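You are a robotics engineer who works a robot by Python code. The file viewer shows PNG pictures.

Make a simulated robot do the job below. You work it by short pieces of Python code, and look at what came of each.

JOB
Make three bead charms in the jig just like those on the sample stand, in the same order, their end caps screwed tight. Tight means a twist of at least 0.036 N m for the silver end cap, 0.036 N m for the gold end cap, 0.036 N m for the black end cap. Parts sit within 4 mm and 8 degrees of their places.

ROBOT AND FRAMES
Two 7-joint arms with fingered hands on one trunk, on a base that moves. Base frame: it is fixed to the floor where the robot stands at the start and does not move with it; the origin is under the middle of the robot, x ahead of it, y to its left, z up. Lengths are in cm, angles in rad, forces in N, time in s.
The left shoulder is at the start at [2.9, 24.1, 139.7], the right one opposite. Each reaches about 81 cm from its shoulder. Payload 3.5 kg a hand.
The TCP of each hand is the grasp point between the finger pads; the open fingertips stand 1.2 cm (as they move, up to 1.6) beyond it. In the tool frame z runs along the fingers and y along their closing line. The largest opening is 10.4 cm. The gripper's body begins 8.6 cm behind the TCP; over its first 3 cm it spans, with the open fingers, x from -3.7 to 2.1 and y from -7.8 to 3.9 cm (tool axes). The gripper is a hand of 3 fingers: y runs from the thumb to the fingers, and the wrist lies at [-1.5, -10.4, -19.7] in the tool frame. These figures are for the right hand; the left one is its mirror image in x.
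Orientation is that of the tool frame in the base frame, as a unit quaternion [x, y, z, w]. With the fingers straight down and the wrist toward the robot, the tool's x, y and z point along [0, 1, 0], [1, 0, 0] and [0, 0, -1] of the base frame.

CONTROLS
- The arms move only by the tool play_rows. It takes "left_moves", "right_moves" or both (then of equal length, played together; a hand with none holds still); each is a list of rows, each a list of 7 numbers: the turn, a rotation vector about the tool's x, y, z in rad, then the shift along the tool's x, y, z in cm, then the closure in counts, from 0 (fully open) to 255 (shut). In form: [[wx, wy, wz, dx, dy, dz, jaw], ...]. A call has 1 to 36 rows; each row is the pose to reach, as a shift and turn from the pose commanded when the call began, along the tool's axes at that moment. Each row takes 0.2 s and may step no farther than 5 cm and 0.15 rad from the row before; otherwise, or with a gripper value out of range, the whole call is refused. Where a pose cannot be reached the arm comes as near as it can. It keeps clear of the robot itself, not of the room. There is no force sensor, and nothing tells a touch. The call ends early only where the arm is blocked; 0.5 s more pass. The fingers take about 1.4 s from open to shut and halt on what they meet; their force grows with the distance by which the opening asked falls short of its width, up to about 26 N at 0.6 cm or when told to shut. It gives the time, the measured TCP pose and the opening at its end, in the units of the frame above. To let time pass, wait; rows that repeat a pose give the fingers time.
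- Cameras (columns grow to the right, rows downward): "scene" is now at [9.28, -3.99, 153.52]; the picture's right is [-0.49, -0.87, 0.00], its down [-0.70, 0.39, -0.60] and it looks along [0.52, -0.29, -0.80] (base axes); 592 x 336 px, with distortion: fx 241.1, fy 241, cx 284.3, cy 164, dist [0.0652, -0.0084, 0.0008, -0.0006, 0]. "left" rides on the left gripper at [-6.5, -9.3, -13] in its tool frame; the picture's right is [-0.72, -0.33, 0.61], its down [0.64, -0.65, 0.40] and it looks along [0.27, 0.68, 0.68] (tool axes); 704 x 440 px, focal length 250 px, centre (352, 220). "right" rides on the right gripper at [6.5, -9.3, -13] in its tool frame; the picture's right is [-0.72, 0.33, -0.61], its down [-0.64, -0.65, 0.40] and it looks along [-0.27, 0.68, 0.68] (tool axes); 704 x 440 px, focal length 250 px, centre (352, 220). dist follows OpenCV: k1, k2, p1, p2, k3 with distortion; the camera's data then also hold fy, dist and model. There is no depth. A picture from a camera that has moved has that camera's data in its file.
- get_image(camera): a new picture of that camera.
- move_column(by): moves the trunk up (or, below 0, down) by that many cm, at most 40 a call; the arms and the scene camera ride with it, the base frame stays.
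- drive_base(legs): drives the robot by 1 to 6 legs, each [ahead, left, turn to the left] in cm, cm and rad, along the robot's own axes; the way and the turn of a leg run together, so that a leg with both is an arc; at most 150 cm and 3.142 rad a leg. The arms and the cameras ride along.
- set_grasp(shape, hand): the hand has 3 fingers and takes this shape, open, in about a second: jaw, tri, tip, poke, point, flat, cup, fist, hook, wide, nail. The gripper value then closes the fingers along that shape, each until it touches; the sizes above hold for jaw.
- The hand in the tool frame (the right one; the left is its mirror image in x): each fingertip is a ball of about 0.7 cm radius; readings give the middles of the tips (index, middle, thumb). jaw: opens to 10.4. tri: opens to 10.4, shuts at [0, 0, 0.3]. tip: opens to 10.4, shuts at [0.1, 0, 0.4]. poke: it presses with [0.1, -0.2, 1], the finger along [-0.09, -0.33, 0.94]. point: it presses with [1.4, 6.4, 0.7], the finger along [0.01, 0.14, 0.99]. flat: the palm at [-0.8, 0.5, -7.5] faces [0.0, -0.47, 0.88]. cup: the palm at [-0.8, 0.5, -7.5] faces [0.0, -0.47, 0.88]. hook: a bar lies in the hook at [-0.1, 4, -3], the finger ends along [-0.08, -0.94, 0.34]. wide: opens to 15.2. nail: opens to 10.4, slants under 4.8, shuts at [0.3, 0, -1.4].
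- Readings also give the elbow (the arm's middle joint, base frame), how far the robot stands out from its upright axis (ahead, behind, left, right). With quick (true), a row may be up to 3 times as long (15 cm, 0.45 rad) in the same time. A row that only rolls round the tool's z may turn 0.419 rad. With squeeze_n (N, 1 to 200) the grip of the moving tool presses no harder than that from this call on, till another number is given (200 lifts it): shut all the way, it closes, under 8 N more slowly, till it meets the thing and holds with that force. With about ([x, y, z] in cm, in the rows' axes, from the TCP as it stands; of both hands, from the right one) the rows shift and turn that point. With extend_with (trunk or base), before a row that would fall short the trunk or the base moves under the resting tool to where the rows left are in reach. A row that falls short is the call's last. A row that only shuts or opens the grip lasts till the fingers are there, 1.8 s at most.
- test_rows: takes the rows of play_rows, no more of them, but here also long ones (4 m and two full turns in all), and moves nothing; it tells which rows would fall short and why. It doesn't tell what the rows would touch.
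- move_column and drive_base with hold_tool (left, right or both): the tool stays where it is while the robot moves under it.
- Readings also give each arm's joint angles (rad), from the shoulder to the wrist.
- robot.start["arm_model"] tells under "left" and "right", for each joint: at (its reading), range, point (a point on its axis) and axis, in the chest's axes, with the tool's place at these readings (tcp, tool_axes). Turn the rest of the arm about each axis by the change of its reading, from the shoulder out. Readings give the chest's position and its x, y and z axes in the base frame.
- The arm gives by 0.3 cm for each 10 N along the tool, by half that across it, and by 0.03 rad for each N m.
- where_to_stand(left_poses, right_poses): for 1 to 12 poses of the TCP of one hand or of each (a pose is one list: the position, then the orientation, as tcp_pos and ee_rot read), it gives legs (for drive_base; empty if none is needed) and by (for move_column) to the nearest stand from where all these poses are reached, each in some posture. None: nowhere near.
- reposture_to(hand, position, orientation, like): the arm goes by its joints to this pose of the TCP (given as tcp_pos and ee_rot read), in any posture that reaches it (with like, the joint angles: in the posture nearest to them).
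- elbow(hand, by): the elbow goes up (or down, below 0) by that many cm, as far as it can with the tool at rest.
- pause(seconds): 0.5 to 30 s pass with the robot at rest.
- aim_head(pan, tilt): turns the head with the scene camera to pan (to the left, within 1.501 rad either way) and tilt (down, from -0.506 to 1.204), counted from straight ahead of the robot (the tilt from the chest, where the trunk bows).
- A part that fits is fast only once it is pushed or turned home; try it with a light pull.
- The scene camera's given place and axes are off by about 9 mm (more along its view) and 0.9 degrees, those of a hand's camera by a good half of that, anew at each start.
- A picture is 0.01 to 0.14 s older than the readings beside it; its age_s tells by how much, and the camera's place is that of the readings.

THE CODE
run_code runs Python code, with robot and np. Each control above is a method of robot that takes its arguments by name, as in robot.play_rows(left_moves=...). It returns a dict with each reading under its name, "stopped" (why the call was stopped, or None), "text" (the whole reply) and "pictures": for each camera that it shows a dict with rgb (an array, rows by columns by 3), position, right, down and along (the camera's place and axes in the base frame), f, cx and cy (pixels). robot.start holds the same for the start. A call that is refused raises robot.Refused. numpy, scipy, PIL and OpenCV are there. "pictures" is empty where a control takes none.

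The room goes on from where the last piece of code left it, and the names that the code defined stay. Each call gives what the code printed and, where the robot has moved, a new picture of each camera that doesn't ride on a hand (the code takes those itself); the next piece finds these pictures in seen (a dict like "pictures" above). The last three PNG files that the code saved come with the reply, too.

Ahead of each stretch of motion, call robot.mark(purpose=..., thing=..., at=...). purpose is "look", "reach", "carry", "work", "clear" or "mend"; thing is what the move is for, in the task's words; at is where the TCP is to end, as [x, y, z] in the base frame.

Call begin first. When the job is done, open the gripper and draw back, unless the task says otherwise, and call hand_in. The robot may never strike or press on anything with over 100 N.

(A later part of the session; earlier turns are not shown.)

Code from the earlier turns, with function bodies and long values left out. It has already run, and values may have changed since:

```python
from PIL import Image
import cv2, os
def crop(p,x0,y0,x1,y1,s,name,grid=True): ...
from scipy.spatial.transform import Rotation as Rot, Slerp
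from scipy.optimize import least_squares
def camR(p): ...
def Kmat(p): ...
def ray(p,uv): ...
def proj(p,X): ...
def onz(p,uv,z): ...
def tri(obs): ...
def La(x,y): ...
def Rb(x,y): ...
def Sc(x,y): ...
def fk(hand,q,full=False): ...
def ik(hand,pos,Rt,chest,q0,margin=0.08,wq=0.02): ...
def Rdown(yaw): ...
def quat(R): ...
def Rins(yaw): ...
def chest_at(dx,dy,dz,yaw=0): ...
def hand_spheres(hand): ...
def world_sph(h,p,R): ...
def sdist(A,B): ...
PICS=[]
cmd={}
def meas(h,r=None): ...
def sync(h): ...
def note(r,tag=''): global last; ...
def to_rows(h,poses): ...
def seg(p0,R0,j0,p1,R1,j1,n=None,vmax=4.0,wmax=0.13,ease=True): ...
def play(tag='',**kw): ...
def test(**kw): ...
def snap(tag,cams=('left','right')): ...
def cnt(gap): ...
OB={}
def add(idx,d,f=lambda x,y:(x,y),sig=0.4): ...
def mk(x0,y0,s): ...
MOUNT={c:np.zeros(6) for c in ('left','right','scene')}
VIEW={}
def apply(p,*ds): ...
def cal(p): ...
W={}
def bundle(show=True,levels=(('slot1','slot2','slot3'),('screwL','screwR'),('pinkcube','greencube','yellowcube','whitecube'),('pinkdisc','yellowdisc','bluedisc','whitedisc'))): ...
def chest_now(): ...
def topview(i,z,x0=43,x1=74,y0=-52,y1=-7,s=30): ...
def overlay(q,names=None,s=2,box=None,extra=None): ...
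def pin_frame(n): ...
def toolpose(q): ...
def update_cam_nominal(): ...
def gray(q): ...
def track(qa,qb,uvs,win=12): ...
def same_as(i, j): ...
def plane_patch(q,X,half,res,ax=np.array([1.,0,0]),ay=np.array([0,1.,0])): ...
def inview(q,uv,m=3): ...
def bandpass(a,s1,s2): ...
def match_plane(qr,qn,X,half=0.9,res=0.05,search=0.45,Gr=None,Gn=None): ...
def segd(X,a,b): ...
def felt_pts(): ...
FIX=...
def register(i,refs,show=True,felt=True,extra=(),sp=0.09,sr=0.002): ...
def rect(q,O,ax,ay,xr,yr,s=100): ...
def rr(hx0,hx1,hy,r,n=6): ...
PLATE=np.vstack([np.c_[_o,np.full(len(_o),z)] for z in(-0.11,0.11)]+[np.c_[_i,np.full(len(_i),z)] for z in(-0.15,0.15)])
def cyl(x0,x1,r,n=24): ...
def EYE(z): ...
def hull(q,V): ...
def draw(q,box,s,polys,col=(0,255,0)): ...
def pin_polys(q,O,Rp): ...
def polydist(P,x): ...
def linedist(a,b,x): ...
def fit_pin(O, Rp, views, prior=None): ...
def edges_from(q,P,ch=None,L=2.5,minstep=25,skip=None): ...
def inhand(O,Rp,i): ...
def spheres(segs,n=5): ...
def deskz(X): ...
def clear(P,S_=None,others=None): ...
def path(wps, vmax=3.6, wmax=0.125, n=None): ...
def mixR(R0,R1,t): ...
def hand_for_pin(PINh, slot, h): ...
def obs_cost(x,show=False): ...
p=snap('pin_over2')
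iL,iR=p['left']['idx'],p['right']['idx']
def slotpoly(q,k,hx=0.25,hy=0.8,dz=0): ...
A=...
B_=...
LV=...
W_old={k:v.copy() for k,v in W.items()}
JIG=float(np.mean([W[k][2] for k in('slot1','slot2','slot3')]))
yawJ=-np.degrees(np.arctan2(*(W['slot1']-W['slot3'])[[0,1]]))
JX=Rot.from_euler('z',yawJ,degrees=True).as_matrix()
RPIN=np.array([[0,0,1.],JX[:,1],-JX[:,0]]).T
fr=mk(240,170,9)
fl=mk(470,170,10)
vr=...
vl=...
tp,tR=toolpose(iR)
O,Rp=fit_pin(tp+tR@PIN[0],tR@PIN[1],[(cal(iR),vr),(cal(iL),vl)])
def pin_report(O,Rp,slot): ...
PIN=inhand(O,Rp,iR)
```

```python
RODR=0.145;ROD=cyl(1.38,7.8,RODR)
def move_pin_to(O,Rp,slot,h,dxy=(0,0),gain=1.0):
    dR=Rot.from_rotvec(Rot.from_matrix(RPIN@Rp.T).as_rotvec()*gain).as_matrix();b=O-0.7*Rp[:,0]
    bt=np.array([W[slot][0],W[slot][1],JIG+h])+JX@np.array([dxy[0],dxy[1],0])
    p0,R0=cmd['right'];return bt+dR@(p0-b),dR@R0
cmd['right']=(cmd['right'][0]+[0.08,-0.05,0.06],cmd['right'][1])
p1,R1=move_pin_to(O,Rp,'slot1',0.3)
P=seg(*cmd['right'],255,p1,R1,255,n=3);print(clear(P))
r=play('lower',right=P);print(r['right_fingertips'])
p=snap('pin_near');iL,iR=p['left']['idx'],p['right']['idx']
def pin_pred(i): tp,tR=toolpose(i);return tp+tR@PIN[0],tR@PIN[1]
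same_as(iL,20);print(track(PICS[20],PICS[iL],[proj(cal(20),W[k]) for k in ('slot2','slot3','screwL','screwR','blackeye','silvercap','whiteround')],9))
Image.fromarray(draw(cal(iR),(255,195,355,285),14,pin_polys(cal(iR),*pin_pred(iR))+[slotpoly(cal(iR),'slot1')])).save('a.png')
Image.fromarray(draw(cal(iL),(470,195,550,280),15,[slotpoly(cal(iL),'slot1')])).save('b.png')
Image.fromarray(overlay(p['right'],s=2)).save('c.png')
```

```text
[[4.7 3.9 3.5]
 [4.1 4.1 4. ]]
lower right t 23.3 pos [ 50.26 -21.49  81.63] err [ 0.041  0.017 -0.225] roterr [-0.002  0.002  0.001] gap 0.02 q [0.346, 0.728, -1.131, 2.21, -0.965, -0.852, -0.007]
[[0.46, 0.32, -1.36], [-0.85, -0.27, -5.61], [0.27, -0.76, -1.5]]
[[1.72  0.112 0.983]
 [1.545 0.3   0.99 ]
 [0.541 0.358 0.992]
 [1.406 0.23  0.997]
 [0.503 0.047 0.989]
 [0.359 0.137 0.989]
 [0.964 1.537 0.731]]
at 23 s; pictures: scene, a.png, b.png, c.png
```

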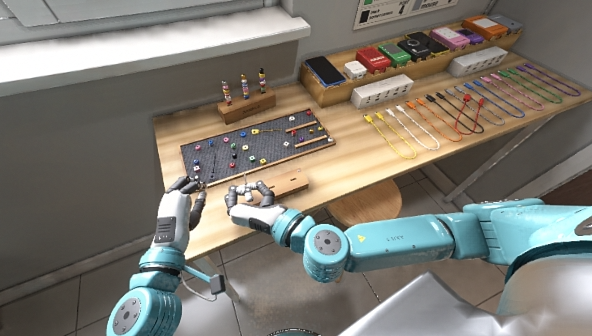

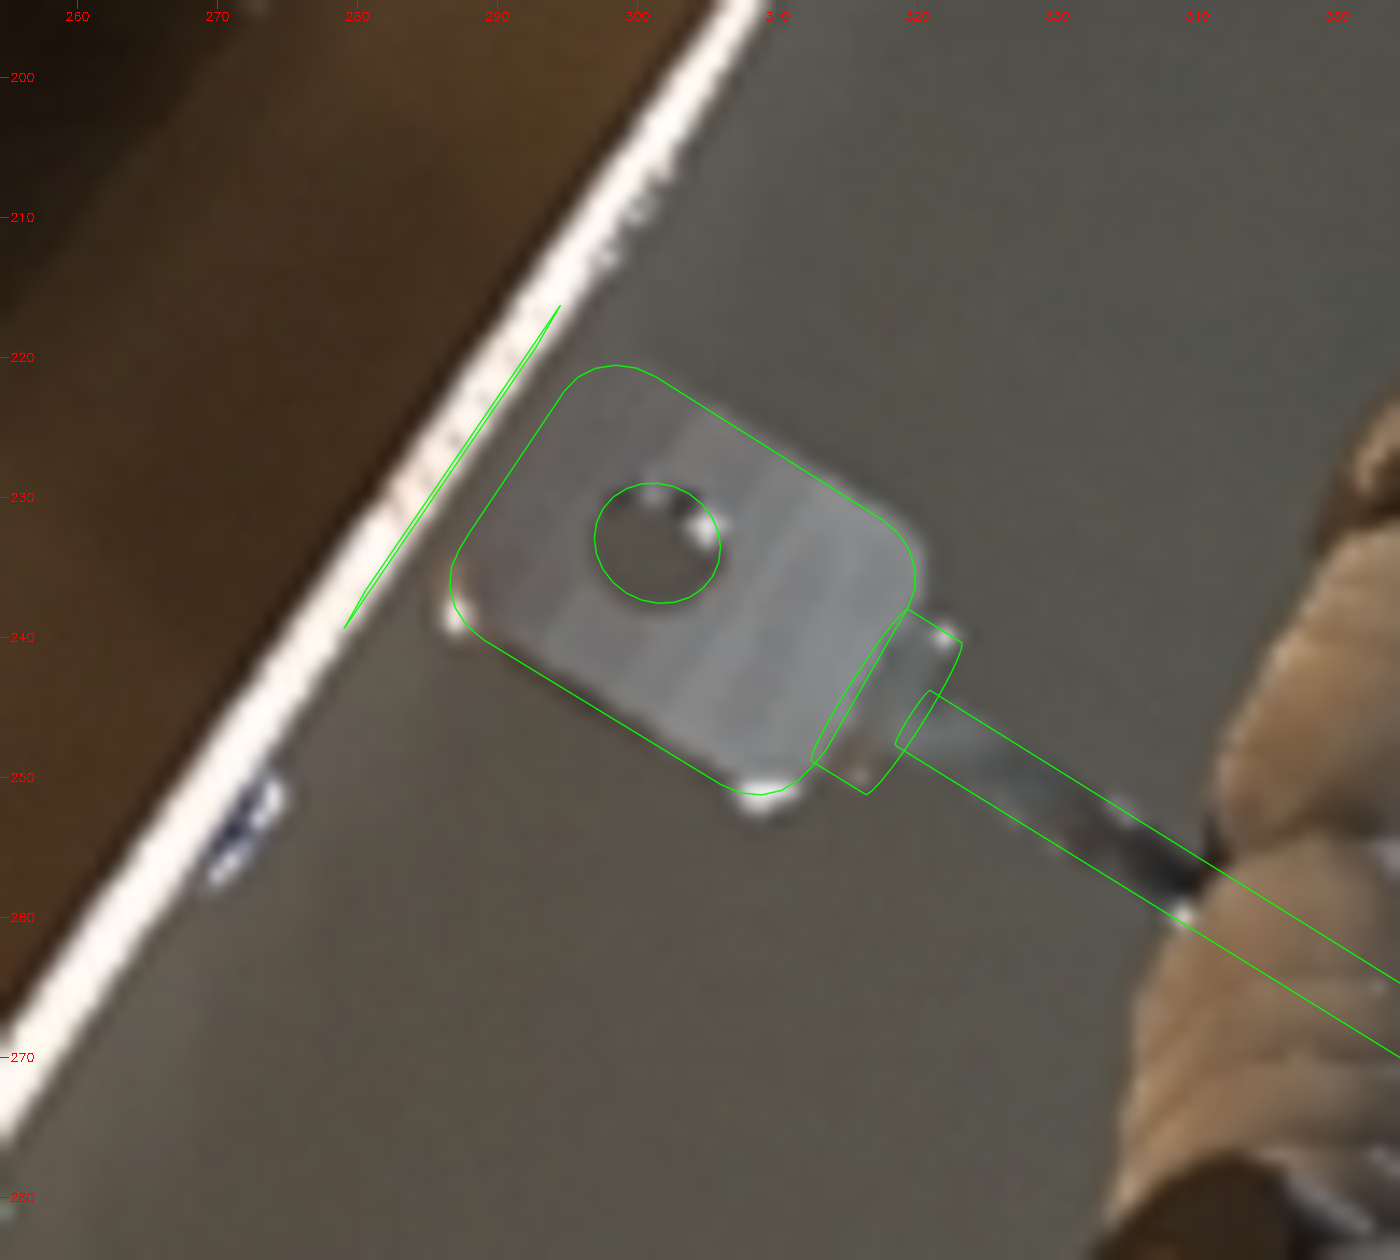

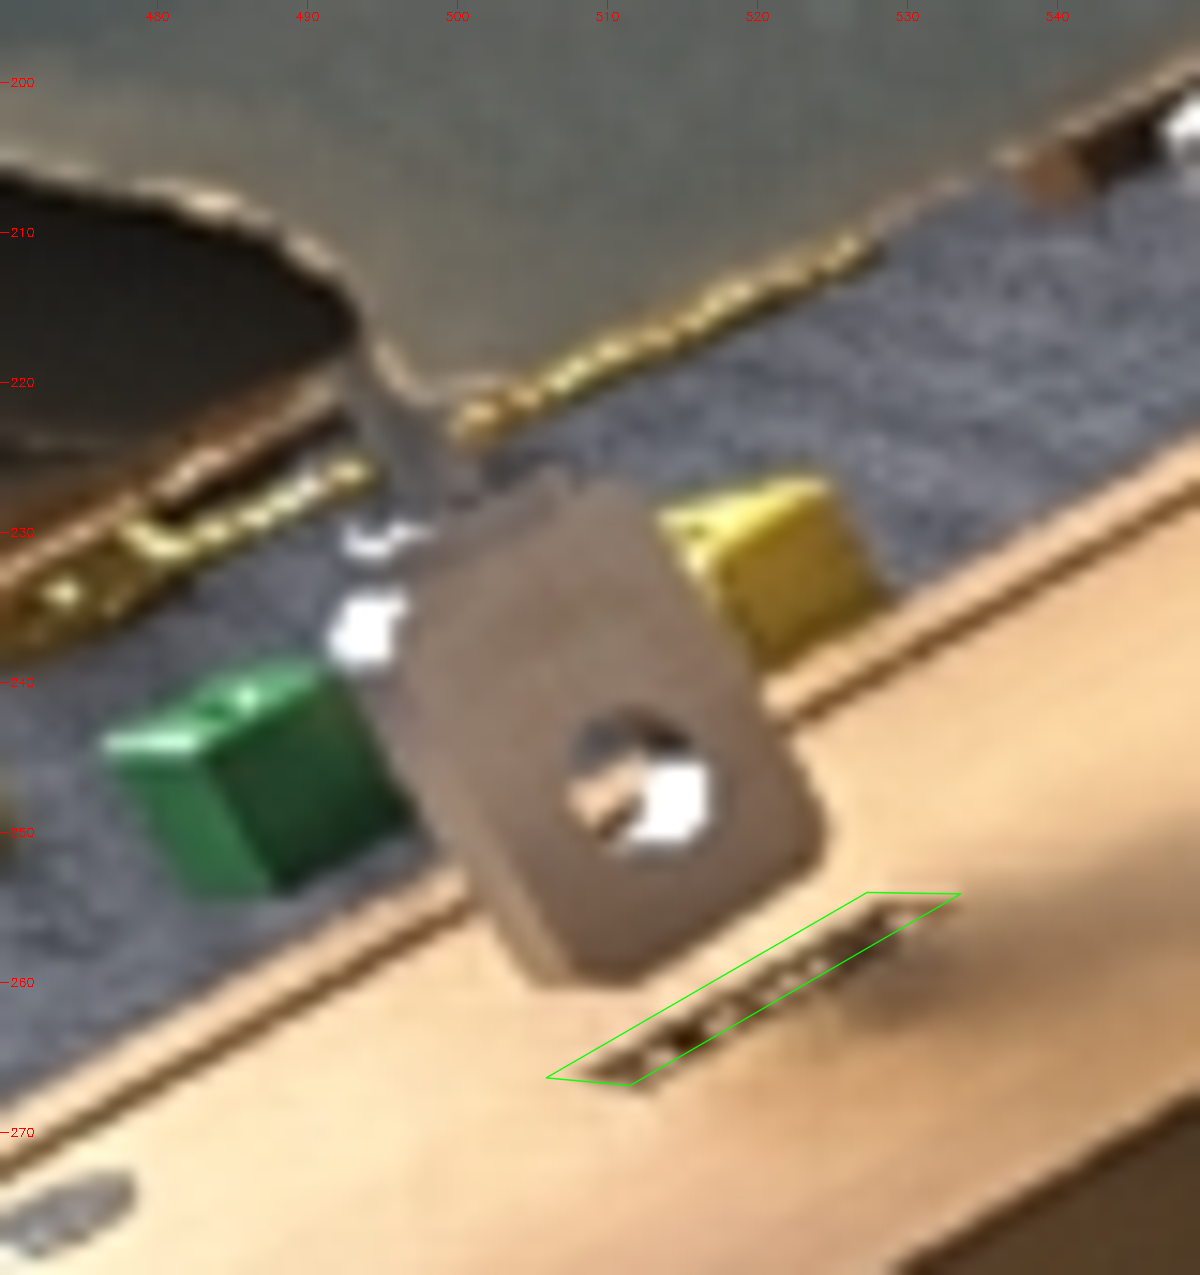

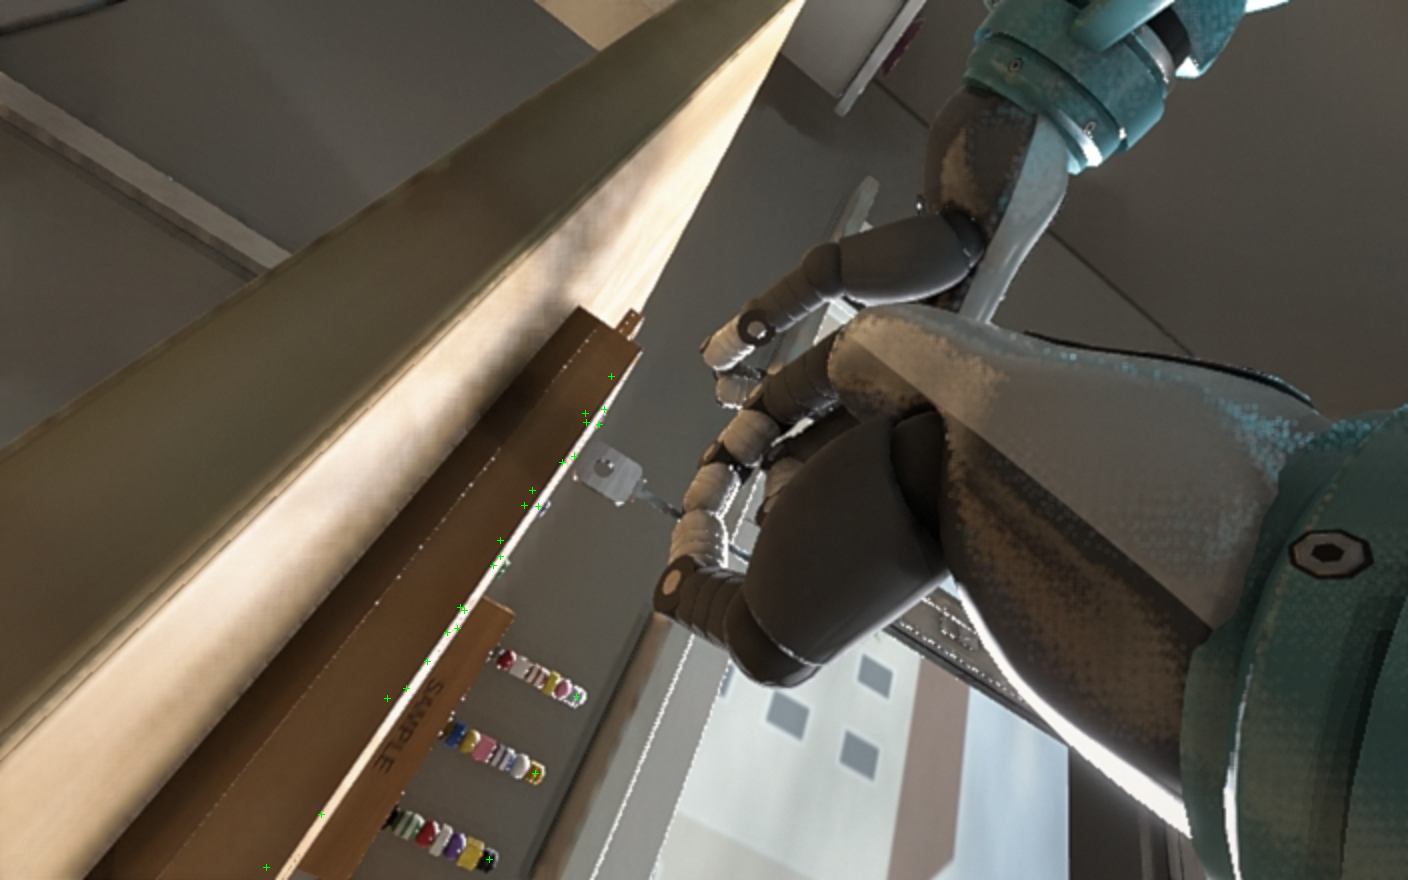

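```python
def match_gen(qr,qn,X,ax,ay,half,res,search,Gr,Gn):
    ur=plane_patch(qr,X,half+search,res,ax,ay);un=plane_patch(qn,X,half+search,res,ax,ay);k=int(round(search/res))
    if not(inview(qr,ur[k:-k,k:-k],1) and inview(qn,un[k:-k,k:-k],1)): return None
    a=bandpass(cv2.remap(Gr,ur[...,0],ur[...,1],cv2.INTER_CUBIC,borderMode=cv2.BORDER_REPLICATE),1.3,8)[k:-k,k:-k];b=bandpass(cv2.remap(Gn,un[...,0],un[...,1],cv2.INTER_CUBIC,borderMode=cv2.BORDER_REPLICATE),1.3,8)
    c=cv2.matchTemplate(b,a,cv2.TM_CCOEFF_NORMED);iy,ix=np.unravel_index(c.argmax(),c.shape)
    if min(ix,iy)==0 or max(ix,iy)==c.shape[0]-1: return None
    Z=c[iy-1:iy+2,ix-1:ix+2];gx=(Z[1,2]-Z[1,0])/2;gy=(Z[2,1]-Z[0,1])/2
    H=np.array([[Z[1,2]-2*Z[1,1]+Z[1,0],(Z[2,2]-Z[2,0]-Z[0,2]+Z[0,0])/4],[0,Z[2,1]-2*Z[1,1]+Z[0,1]]]);H[1,0]=H[0,1]
    if np.linalg.eigvalsh(-H).min()<0.004: return None
    d=-np.linalg.solve(H,[gx,gy])
    if np.abs(d).max()>1.5: return None
    return proj(qn,np.array(X)+ax*(ix+d[0]-k)*res+ay*(iy+d[1]-k)*res),float(c.max())
def onplane(q,uv,X0,n):
    o,v=ray(q,uv);return o+v*((np.array(X0)-o)@n)/(v@n)
f10=mk(430,190,6)
for uv in [(270,782),(900,551),(1480,340),(62,528),(160,655),(1290,64)]: print(JX.T@(onz(cal(10),f10(*uv),JIG)-W['slot2']))
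def solve_pose(i,obs,sp=0.09,sr=0.002,base=None,show=True):
    q=PICS[i];X=np.array([o[0] for o in obs]);uv=np.array([o[1] for o in obs]);sg=np.array([o[2] for o in obs])[:,None]
    base=np.zeros(6) if base is None else base
    f=lambda d:np.r_[(d-base)/np.array([sp]*3+[sr]*3),((np.atleast_2d(proj(apply(q,d,MOUNT[q['cam']]),X))-uv)/sg).ravel()]
    s=least_squares(f,VIEW.get(i,np.zeros(6)),loss='soft_l1',x_scale='jac');VIEW[i]=s.x
    e=np.linalg.norm(np.atleast_2d(proj(cal(i),X))-uv,axis=1)
    if show: print('reg',i,q['cam'],len(obs),'med',np.median(e).round(2),'max',e.max().round(2),(s.x-base)[:3],(s.x-base)[3:]*1000)
LREF=20
LPTS=[W[k] for k in ('slot1','slot2','slot3','screwL','screwR','greencube','pinkdisc','d2a','d2b','d1a','s1top','s2top','s3top','blackeye')]+[onz(cal(20),uv,z) for uv,z in [((505,291),JIG),((529,329),75.4),((477,309),75.4),((348,342),76.4),((350,349),75.4),((701,140),76.4),((402,241),79.5)]]
LPTS+=[onplane(cal(20),uv,(90,-20,0),JX[:,0]) for uv in [(166,70),(172,108),(103,30),(345,135),(395,160),(420,60)]]+[cal(20)['position']+ray(cal(20),uv)[1]*600 for uv in [(223,96),(243,134),(300,66),(321,104),(165,170),(33,212)]]
def reg_left(i,ref=None,show=True):
    ref=LREF if ref is None else ref;same_as(i,ref);base=VIEW[i].copy();qr=cal(ref)
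    uv=np.array([proj(qr,X) for X in LPTS]);ok=[k for k in range(len(uv)) if 11<uv[k,0]<692 and 11<uv[k,1]<428]
    t=track(PICS[ref],PICS[i],uv[ok],9);obs=[(LPTS[k],uv[k]+d[:2],0.15) for k,d in zip(ok,t) if d[2]>0.95 and np.abs(d[:2]).max()<6]
    solve_pose(i,obs,sp=0.1,sr=0.003,base=base,show=show)
reg_left(iL)
A=[draw(cal(j),b,9,[]) for j,b in ((21,(255,120,335,200)),(iR,(265,130,345,210)))]
Image.fromarray(np.hstack(A)).save('a.png')
```

```text
[-2.476  8.406 -0.001]
[-2.48   1.731 -0.001]
[-2.501 -4.284 -0.001]
[ 2.273  8.448 -0.001]
[-0.375  8.48  -0.001]
[ 2.409 -8.482 -0.001]
reg 22 left 21 med 0.08 max 0.52 [-0.02  -0.031  0.027] [-1.471 -1.049 -0.829]
at 23 s; pictures: a.png
```

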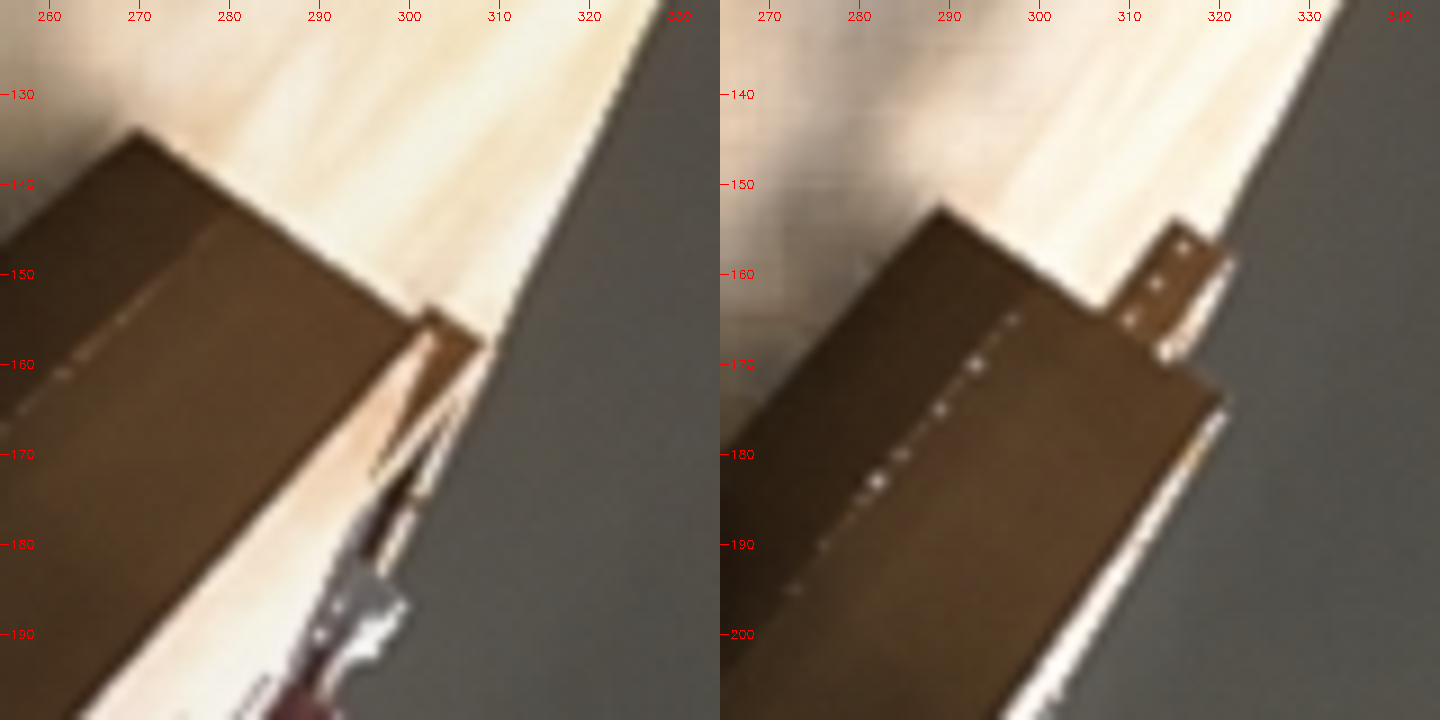

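```python
EZ=np.array([0,0,1.])
RPTS=[(onplane(cal(21),(269.8,134.2),W['slot2']-2.38*JX[:,0],JX[:,0]),0.45,0.04)]
RPTS+=[(W[k]+[0,0,dz],1.1,0.1) for k in('s1top','s2top','s3top') for dz in(-0.5,-3,-5.5)]
RPTS+=[(onplane(cal(21),(242.5,315),W['s1top']+[-2.3,0,0],JX[:,0]),0.8,0.08),(onplane(cal(21),(194,362),W['s1top']+[-2.3,0,0],JX[:,0]),1.2,0.08)]
print(RPTS[0])
def reg_low(i,ref,extra=()):
    Gr=np.log(gray(PICS[ref])+10);Gn=np.log(gray(PICS[i])+10)
    for it in range(2):
        obs=list(extra)
        for X,h,res in RPTS:
            m=match_gen(cal(ref),cal(i),X,JX[:,1],EZ,h,res,res*8,Gr,Gn)
            if m and m[1]>0.8: obs.append((X,m[0],0.15 if h<0.5 else 0.3))
        solve_pose(i,obs,show=it==1)
    return obs
o=reg_low(iR,21);print(o[0])
fl=mk(470,195,15)
vl=dict(eye=fl(640,780),edge=[fl(*z) for z in[(372,725),(445,845),(500,937),(680,955),(780,893),(790,755),(745,672),(650,513),(828,830),(560,990),(620,990)]],rod=[fl(380,400),fl(425,475)])
tp,tR=toolpose(iR);Op,Rpp=pin_pred(iR)
O,Rp=fit_pin(Op,Rpp,[(cal(iR),vr),(cal(iL),vl)]);pin_report(O,Rp,'slot1');inhand(O,Rp,iR);print('pred',end=' ');pin_report(Op,Rpp,'slot1');print(tp,cmd['right'][0])
Image.fromarray(draw(cal(iL),(480,215,545,275),20,pin_polys(cal(iL),O,Rp)+[slotpoly(cal(iL),'slot1')])).save('b.png')
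```

```text
(array([ 47.12 , -18.34 ,  75.158]), 0.45, 0.04)
reg 23 right 7 med 0.14 max 0.28 [-0.002  0.054  0.015] [-0.458 -0.175 -0.185]
(array([ 47.12 , -18.34 ,  75.158]), array([289.055, 152.803]), 0.15)
fit cost 13.1 sd [0.012 0.008 0.012] [2.539 0.657 0.312] dil [ 0.4   -0.394]
plate end rel slot (jig axes) [0.057 0.088 0.268] tilt rotvec deg (jig axes) [-0.208  0.308  1.316]
in hand eye [ 3.676 -0.322 -0.384] axes [[-0.986, 0.024, -0.167], [0.057, 0.979, -0.194], [0.159, -0.201, -0.967]] rod at fingers [ 0.35  -0.241 -0.949] along 3.37
pred plate end rel slot (jig axes) [0.044 0.09  0.252] tilt rotvec deg (jig axes) [-0.004  0.053 -0.251]
[ 50.308 -21.457  81.879] [ 50.219 -21.507  81.855]
at 23 s; pictures: b.png
```

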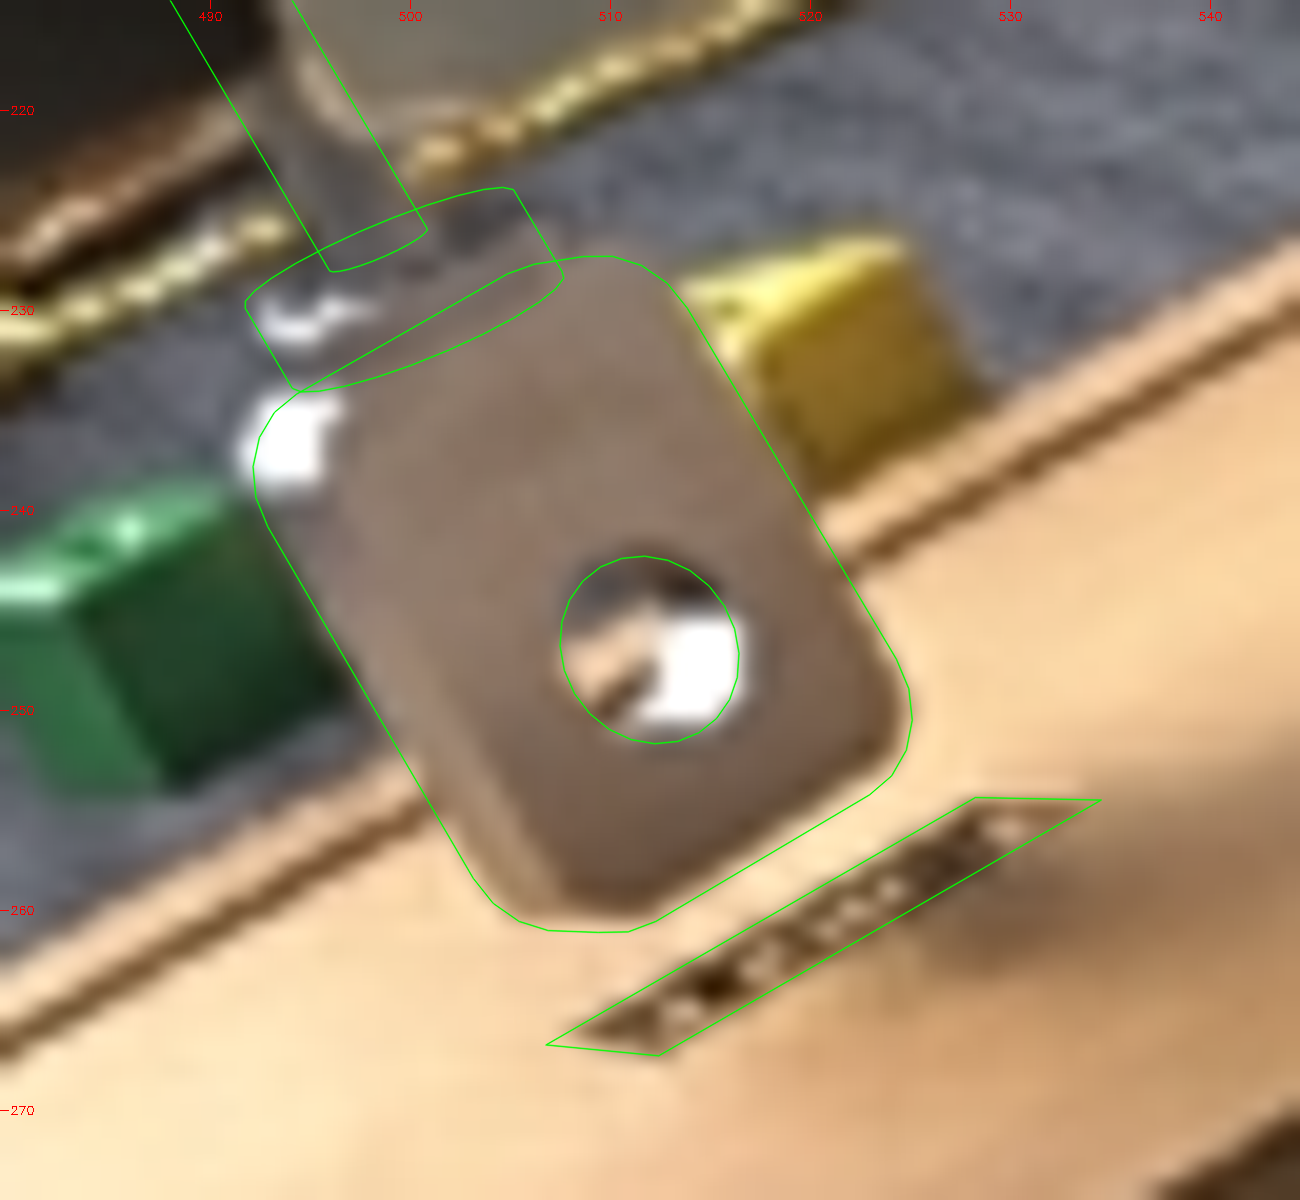

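```python
Rp2=Rot.from_euler('z',0.7,degrees=True).as_matrix()@Rp
pa,Ra=move_pin_to(O,Rp2,'slot1',0.2);pb=pa+[0,0,-0.3];pc=pa+[0,0,-0.6]
robot.mark(purpose='carry',thing='silver pin',at=list(map(float,pa+[0,0,-1.7])))
r=play('enter',right=[(pa,Ra,255),(pa,Ra,255),(pb,Ra,255),(pc,Ra,255)]);print(r['right_fingertips'])
p=snap('pin_enter');iL,iR=p['left']['idx'],p['right']['idx'];reg_left(iL);reg_low(iR,23)
Op,Rpp=pin_pred(iR);pin_report(Op,Rpp,'slot1')
Image.fromarray(draw(cal(iR),(255,195,355,285),12,pin_polys(cal(iR),Op,Rpp)+[slotpoly(cal(iR),'slot1')])).save('a.png')
Image.fromarray(np.hstack([draw(cal(iL),(485,220,545,280),12,pin_polys(cal(iL),Op,Rpp)+[slotpoly(cal(iL),'slot1')]),draw(cal(iL),(485,220,545,280),12,[])])).save('b.png')
```

```text
enter right t 24.7 pos [ 50.27 -21.73  80.98] err [ 0.145 -0.094 -0.214] roterr [-0.001  0.001 -0.002] gap 0.02 q [0.323, 0.698, -1.126, 2.18, -1.016, -0.873, 0.016]
[[0.46, 0.32, -1.36], [-0.85, -0.27, -5.61], [0.27, -0.76, -1.5]]
reg 24 left 18 med 0.08 max 0.3 [-0.013 -0.009  0.03 ] [-1.75  -1.191 -0.635]
reg 25 right 10 med 0.17 max 0.51 [-0.136  0.099 -0.06 ] [-2.882 -0.686  0.249]
plate end rel slot (jig axes) [ 0.075  0.076 -0.405] tilt rotvec deg (jig axes) [ 0.497 -0.407 -2.375]
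at 25 s; pictures: scene, a.png, b.png
```

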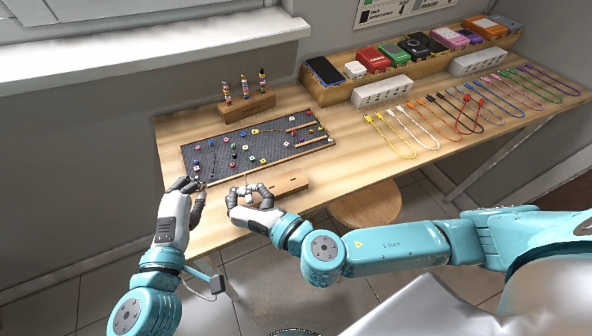

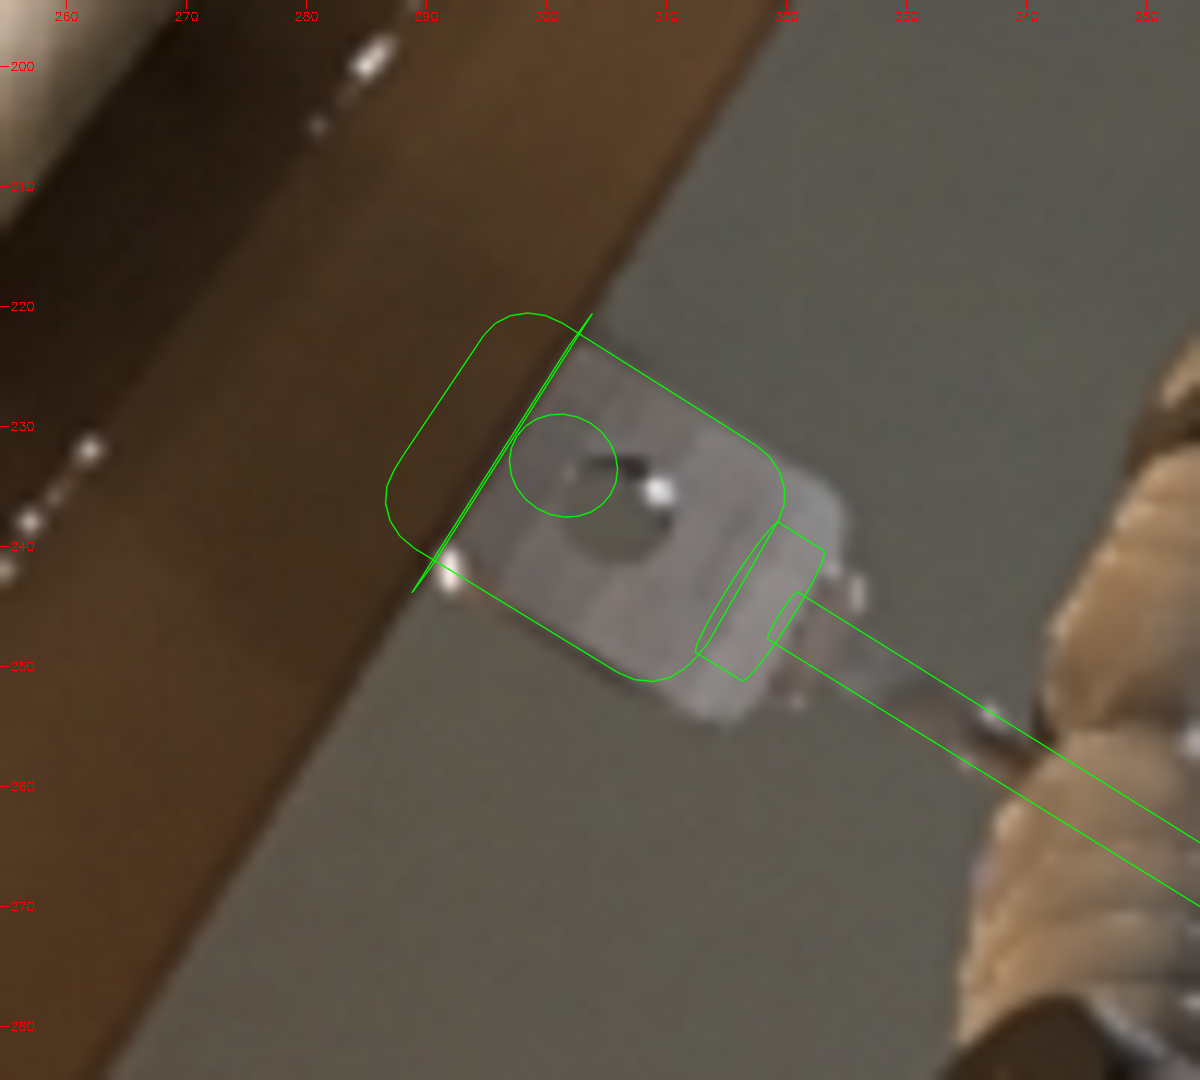

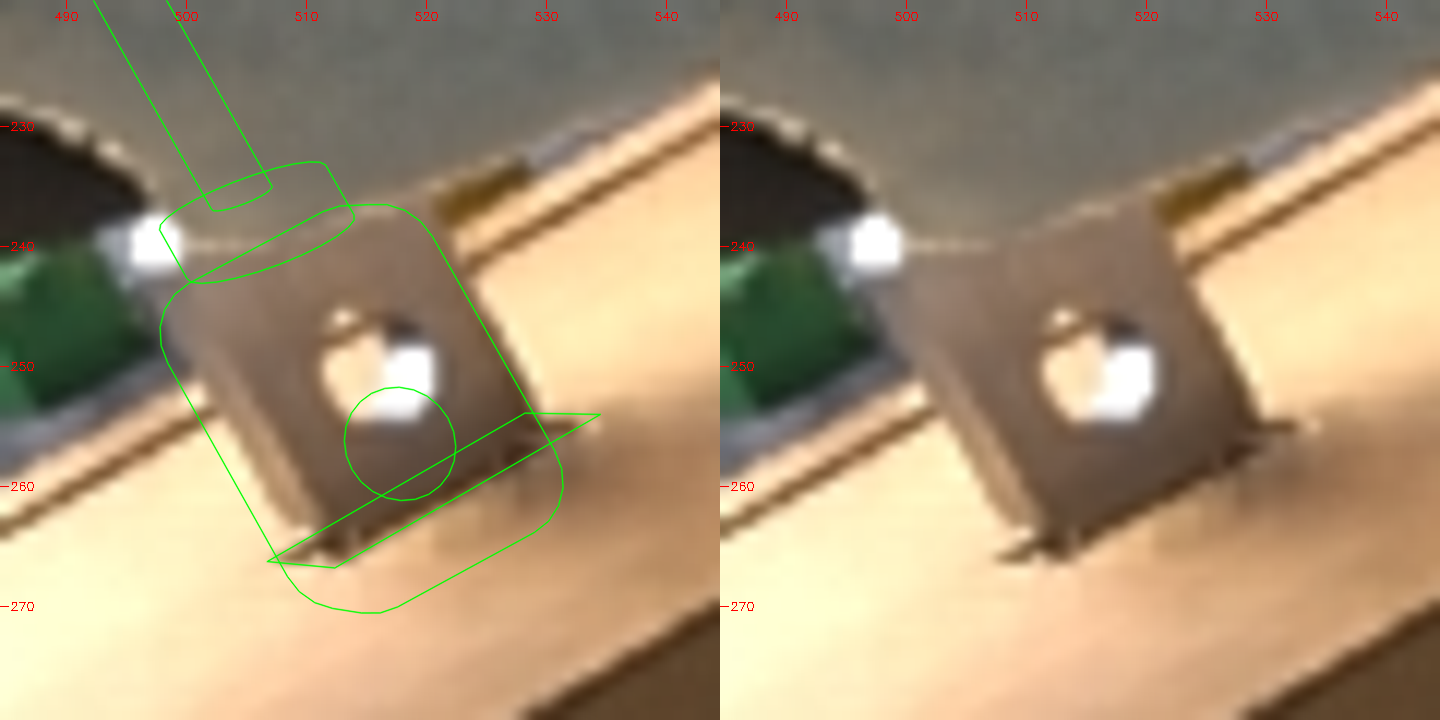

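```python
def auto_edges(q,O,Rp,zmin=None,L=1.5,minstep=14):
    H=hull(q,PLATE@Rp.T+O);E=edges_from(q,H,L=L,minstep=minstep);out=[]
    for e_ in E:
        X=onplane(q,e_,O,Rp[:,2]);a=Rp.T@(X-O)
        if a[0]>0.8: continue
        if zmin is not None and X[2]<zmin: continue
        out.append(e_)
    return out
fr=mk(255,195,12);fl=mk(485,220,12)
vr2=dict(eye=fr(617,510),edge=[fr(*z) for z in[(700,412),(790,466),(835,555),(790,660),(520,618),(650,692)]],rod=[fr(900,672),fr(990,730)]+vr['rod'][2:])
vl2=dict(eye=fl(378,366),edge=[fl(*z) for z in[(220,420),(270,505),(180,352),(480,295),(525,385)]])
O,Rp=fit_pin(Op+[0,0,0.33],Rpp,[(cal(iR),vr2),(cal(iL),vl2)]);pin_report(O,Rp,'slot1');inhand(O,Rp,iR);print(toolpose(iR)[0],cmd['right'][0])
def up(q,X,hy=1.3,z0=-0.6,z1=2.6,s=200):
    # picture resampled so that the vertical through X is upright
    v=(np.array(X)-q['position'])*[1,1,0];v/=np.linalg.norm(v);return rect(q,X,np.array([v[1],-v[0],0]),-EZ,(-hy,hy),(-z1,-z0),s)
Image.fromarray(np.hstack([up(cal(j),W['slot1']) for j in (20,22,iL)])).save('a.png')
Image.fromarray(np.hstack([up(cal(j),W['slot1']) for j in (21,23,iR)])).save('b.png')
Image.fromarray(draw(cal(iL),(490,228,540,275),24,pin_polys(cal(iL),O,Rp)+[slotpoly(cal(iL),'slot1')])).save('c.png')
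```

```text
fit cost 15.9 sd [0.016 0.009 0.021] [3.1   1.94  0.789] dil [-0.137  0.001]
plate end rel slot (jig axes) [ 0.003  0.029 -0.021] tilt rotvec deg (jig axes) [-0.056  0.167  2.059]
in hand eye [ 3.324 -0.367 -0.515] axes [[-0.986, 0.031, -0.163], [0.071, 0.968, -0.241], [0.15, -0.25, -0.957]] rod at fingers [ 0.35  -0.273 -1.007] along 3.02
[ 50.297 -21.546  81.231] [ 50.125 -21.636  81.194]
at 25 s; pictures: a.png, b.png, c.png
```

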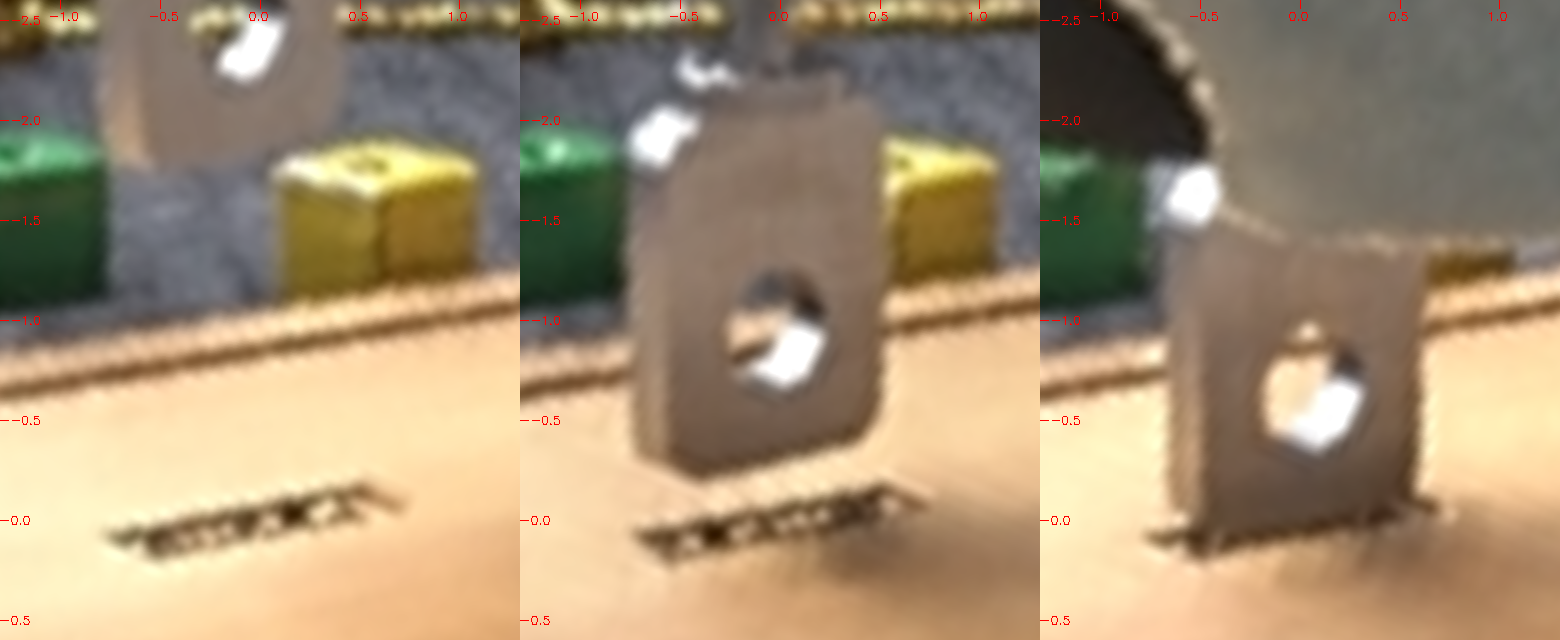

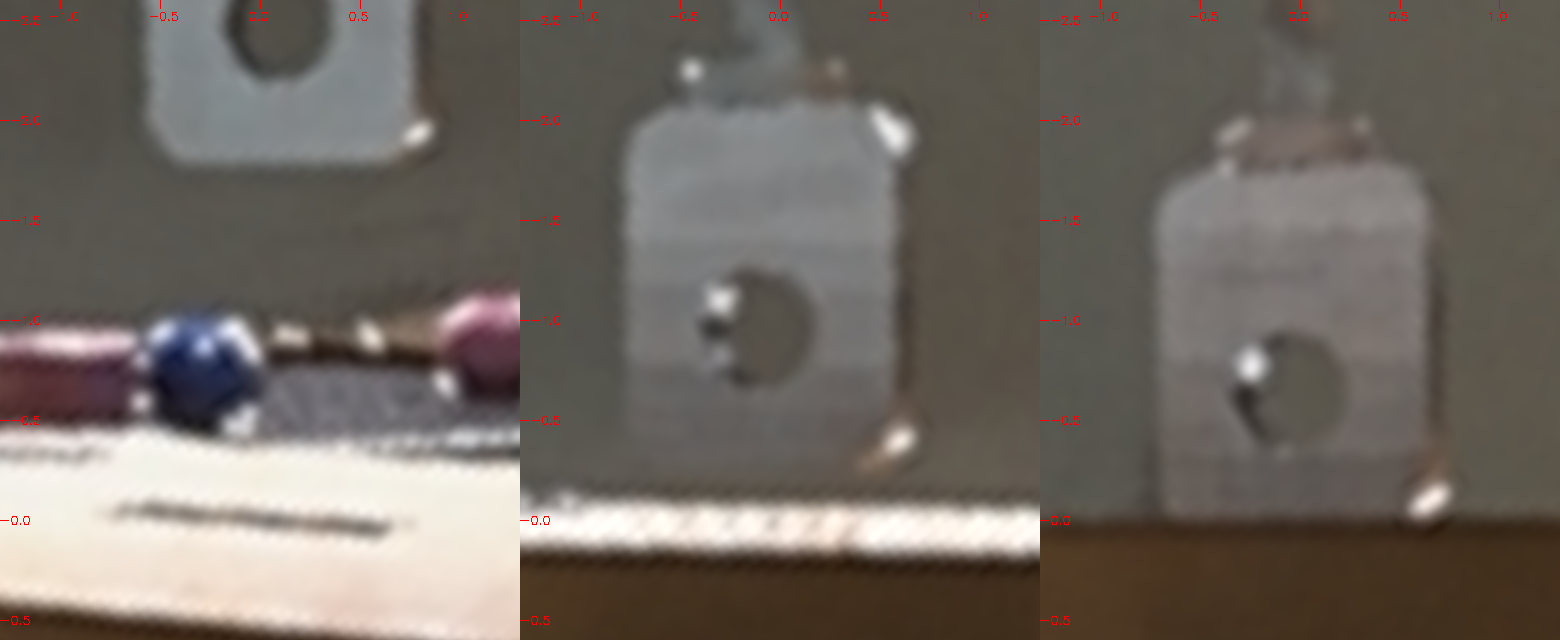

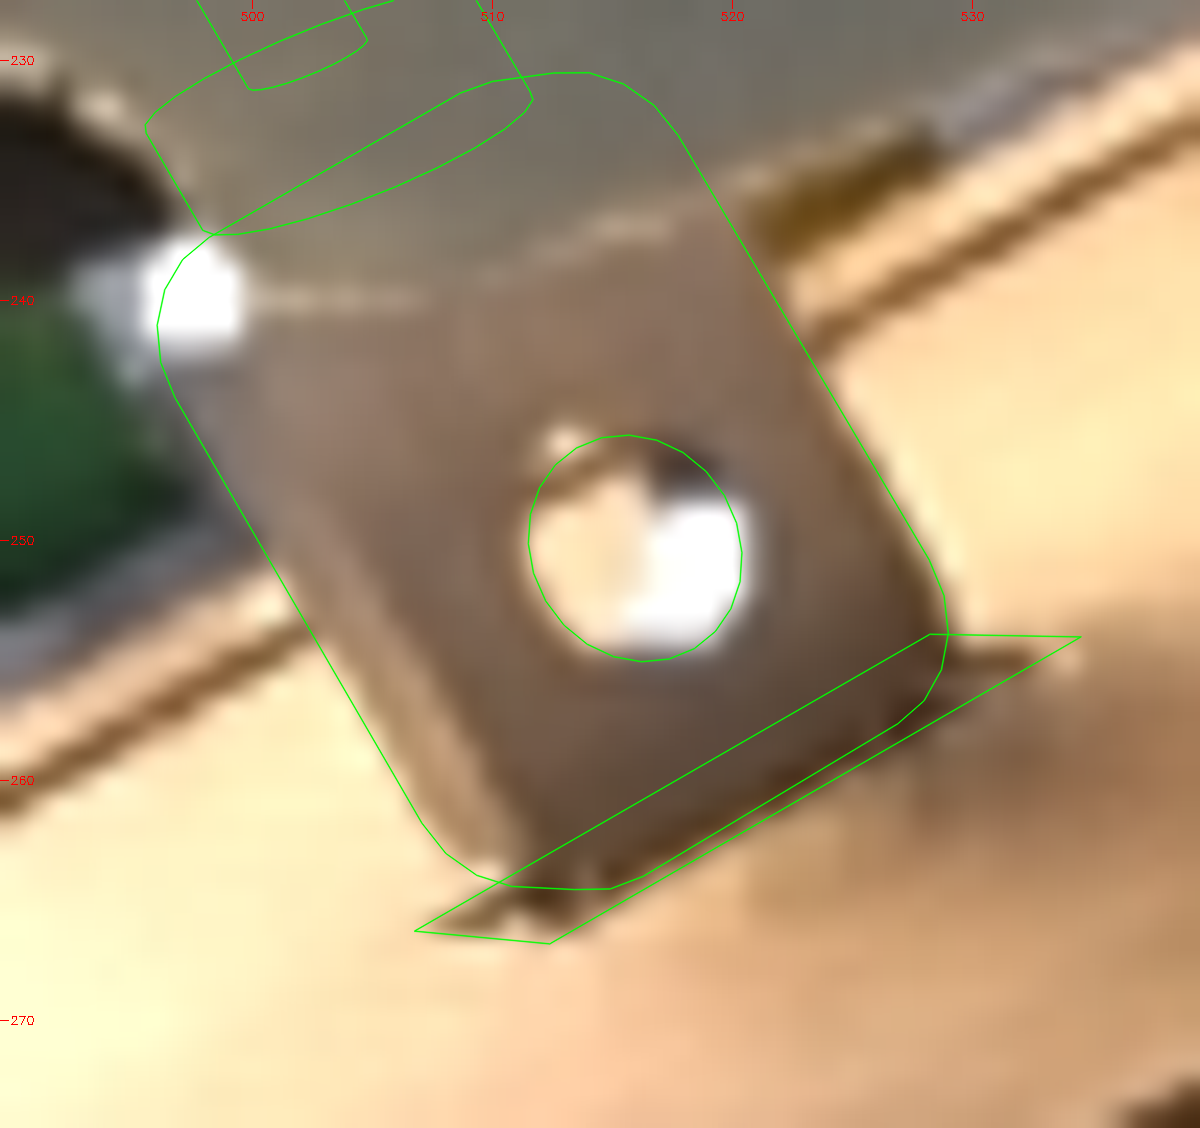

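```python
PLATE=np.vstack([np.c_[rr(-0.7,1.1,0.705,0.3),np.full(24,z)] for z in(-0.15,0.15)])
for j in (23,25,22,24): c=cal(j)['position'];print(j,np.degrees(np.arctan2(*(W['slot1']-c)[[1,0]]))-yawJ)
def turn_about(pose,X,rv):
    dR=Rot.from_rotvec(rv).as_matrix();return np.array(X)+dR@(pose[0]-X),dR@pose[1]
pa,Ra=turn_about(cmd['right'],O+(cmd['right'][0]-toolpose(23)[0]*0-cmd['right'][0]),np.radians([0,0,-6.]))
pa=pa+JX@np.array([0,-0.025,0])
p0,R0=cmd['right']
P=[(p0+[0,0,0.15],R0,255),(pa+[0,0,0.15],Ra,255),(pa+[0,0,0.12],Ra,255),(pa+[0,0,-0.1],Ra,255),(pa+[0,0,-0.35],Ra,255)]
print(clear(P))
r=play('enter2',right=P);print(r['right_fingertips'])
p=snap('pin_enter2');iL,iR=p['left']['idx'],p['right']['idx'];reg_left(iL);reg_low(iR,23)
Image.fromarray(np.hstack([up(cal(j),W['slot1']) for j in (24,iL)])).save('a.png')
Image.fromarray(np.hstack([up(cal(j),W['slot1']) for j in (25,iR)])).save('b.png')
```

```text
23 23.840636475711495
25 21.799622577119628
22 -32.39589831570767
24 -32.41554100678697
[[3.  3.  2.9 2.7 2.5]
 [3.9 3.6 3.6 3.6 3.5]]
enter2 right t 26.1 pos [ 50.04 -21.69  80.73] err [-0.061  0.066 -0.114] roterr [0.001 0.006 0.002] gap 0.02 q [0.293, 0.616, -1.119, 2.154, -1.049, -0.974, -0.017]
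[[0.46, 0.34, -1.42], [-0.85, -0.27, -5.61], [0.27, -0.76, -1.5]]
reg 26 left 17 med 0.08 max 0.5 [ 0.007 -0.037  0.035] [-1.722 -1.19  -0.817]
reg 27 right 9 med 0.13 max 0.43 [-0.022 -0.004 -0.074] [-1.498 -3.617  1.162]
at 27 s; pictures: scene, a.png, b.png
```

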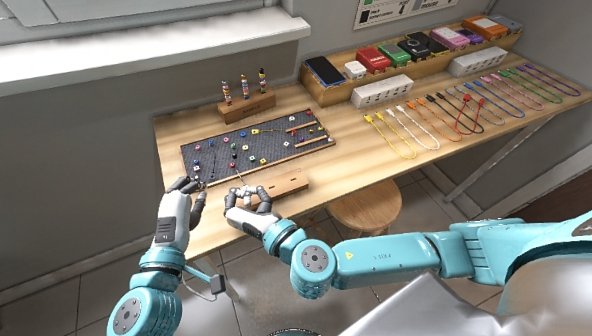

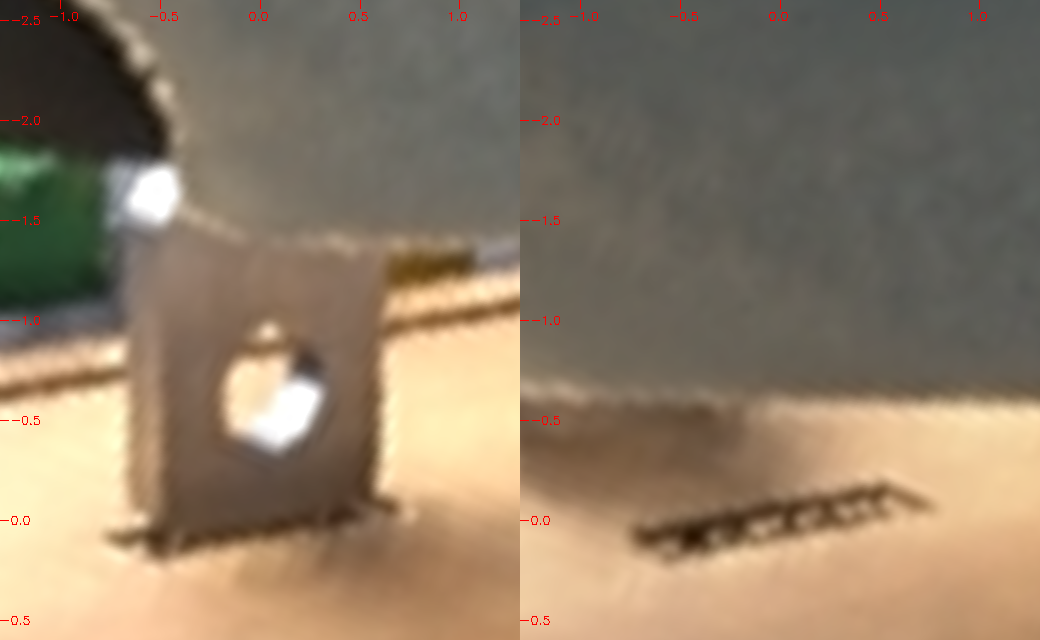

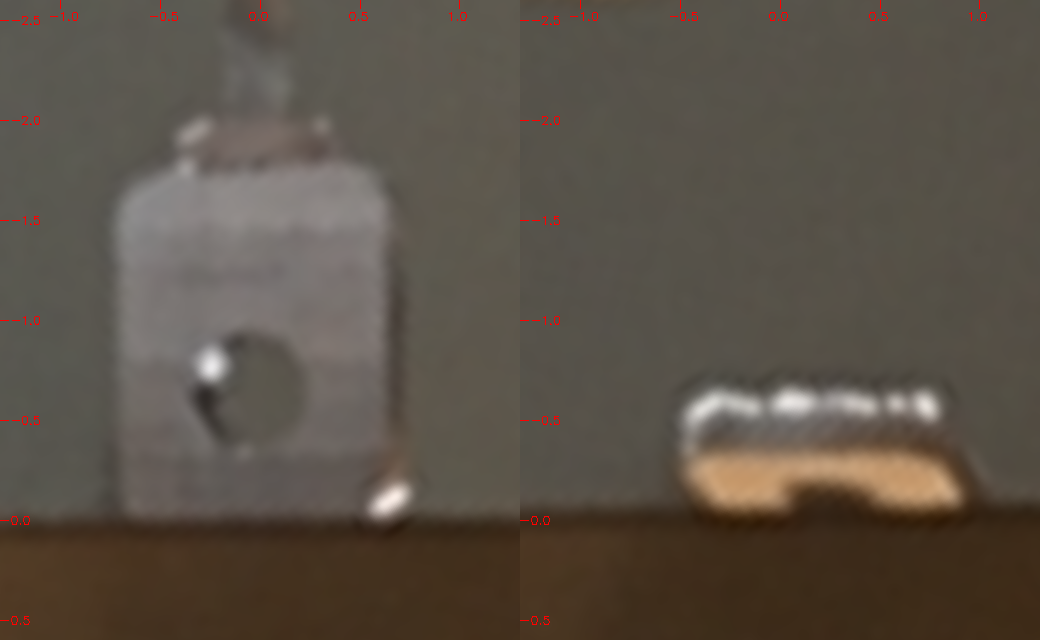

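```python
crop(p['right'],230,150,430,330,7,'a.png')
crop(p['left'],370,60,620,330,5,'b.png')
crop(seen['scene'],200,140,310,240,10,'c.png')
```

```text
at 27 s; pictures: a.png, b.png, c.png
```

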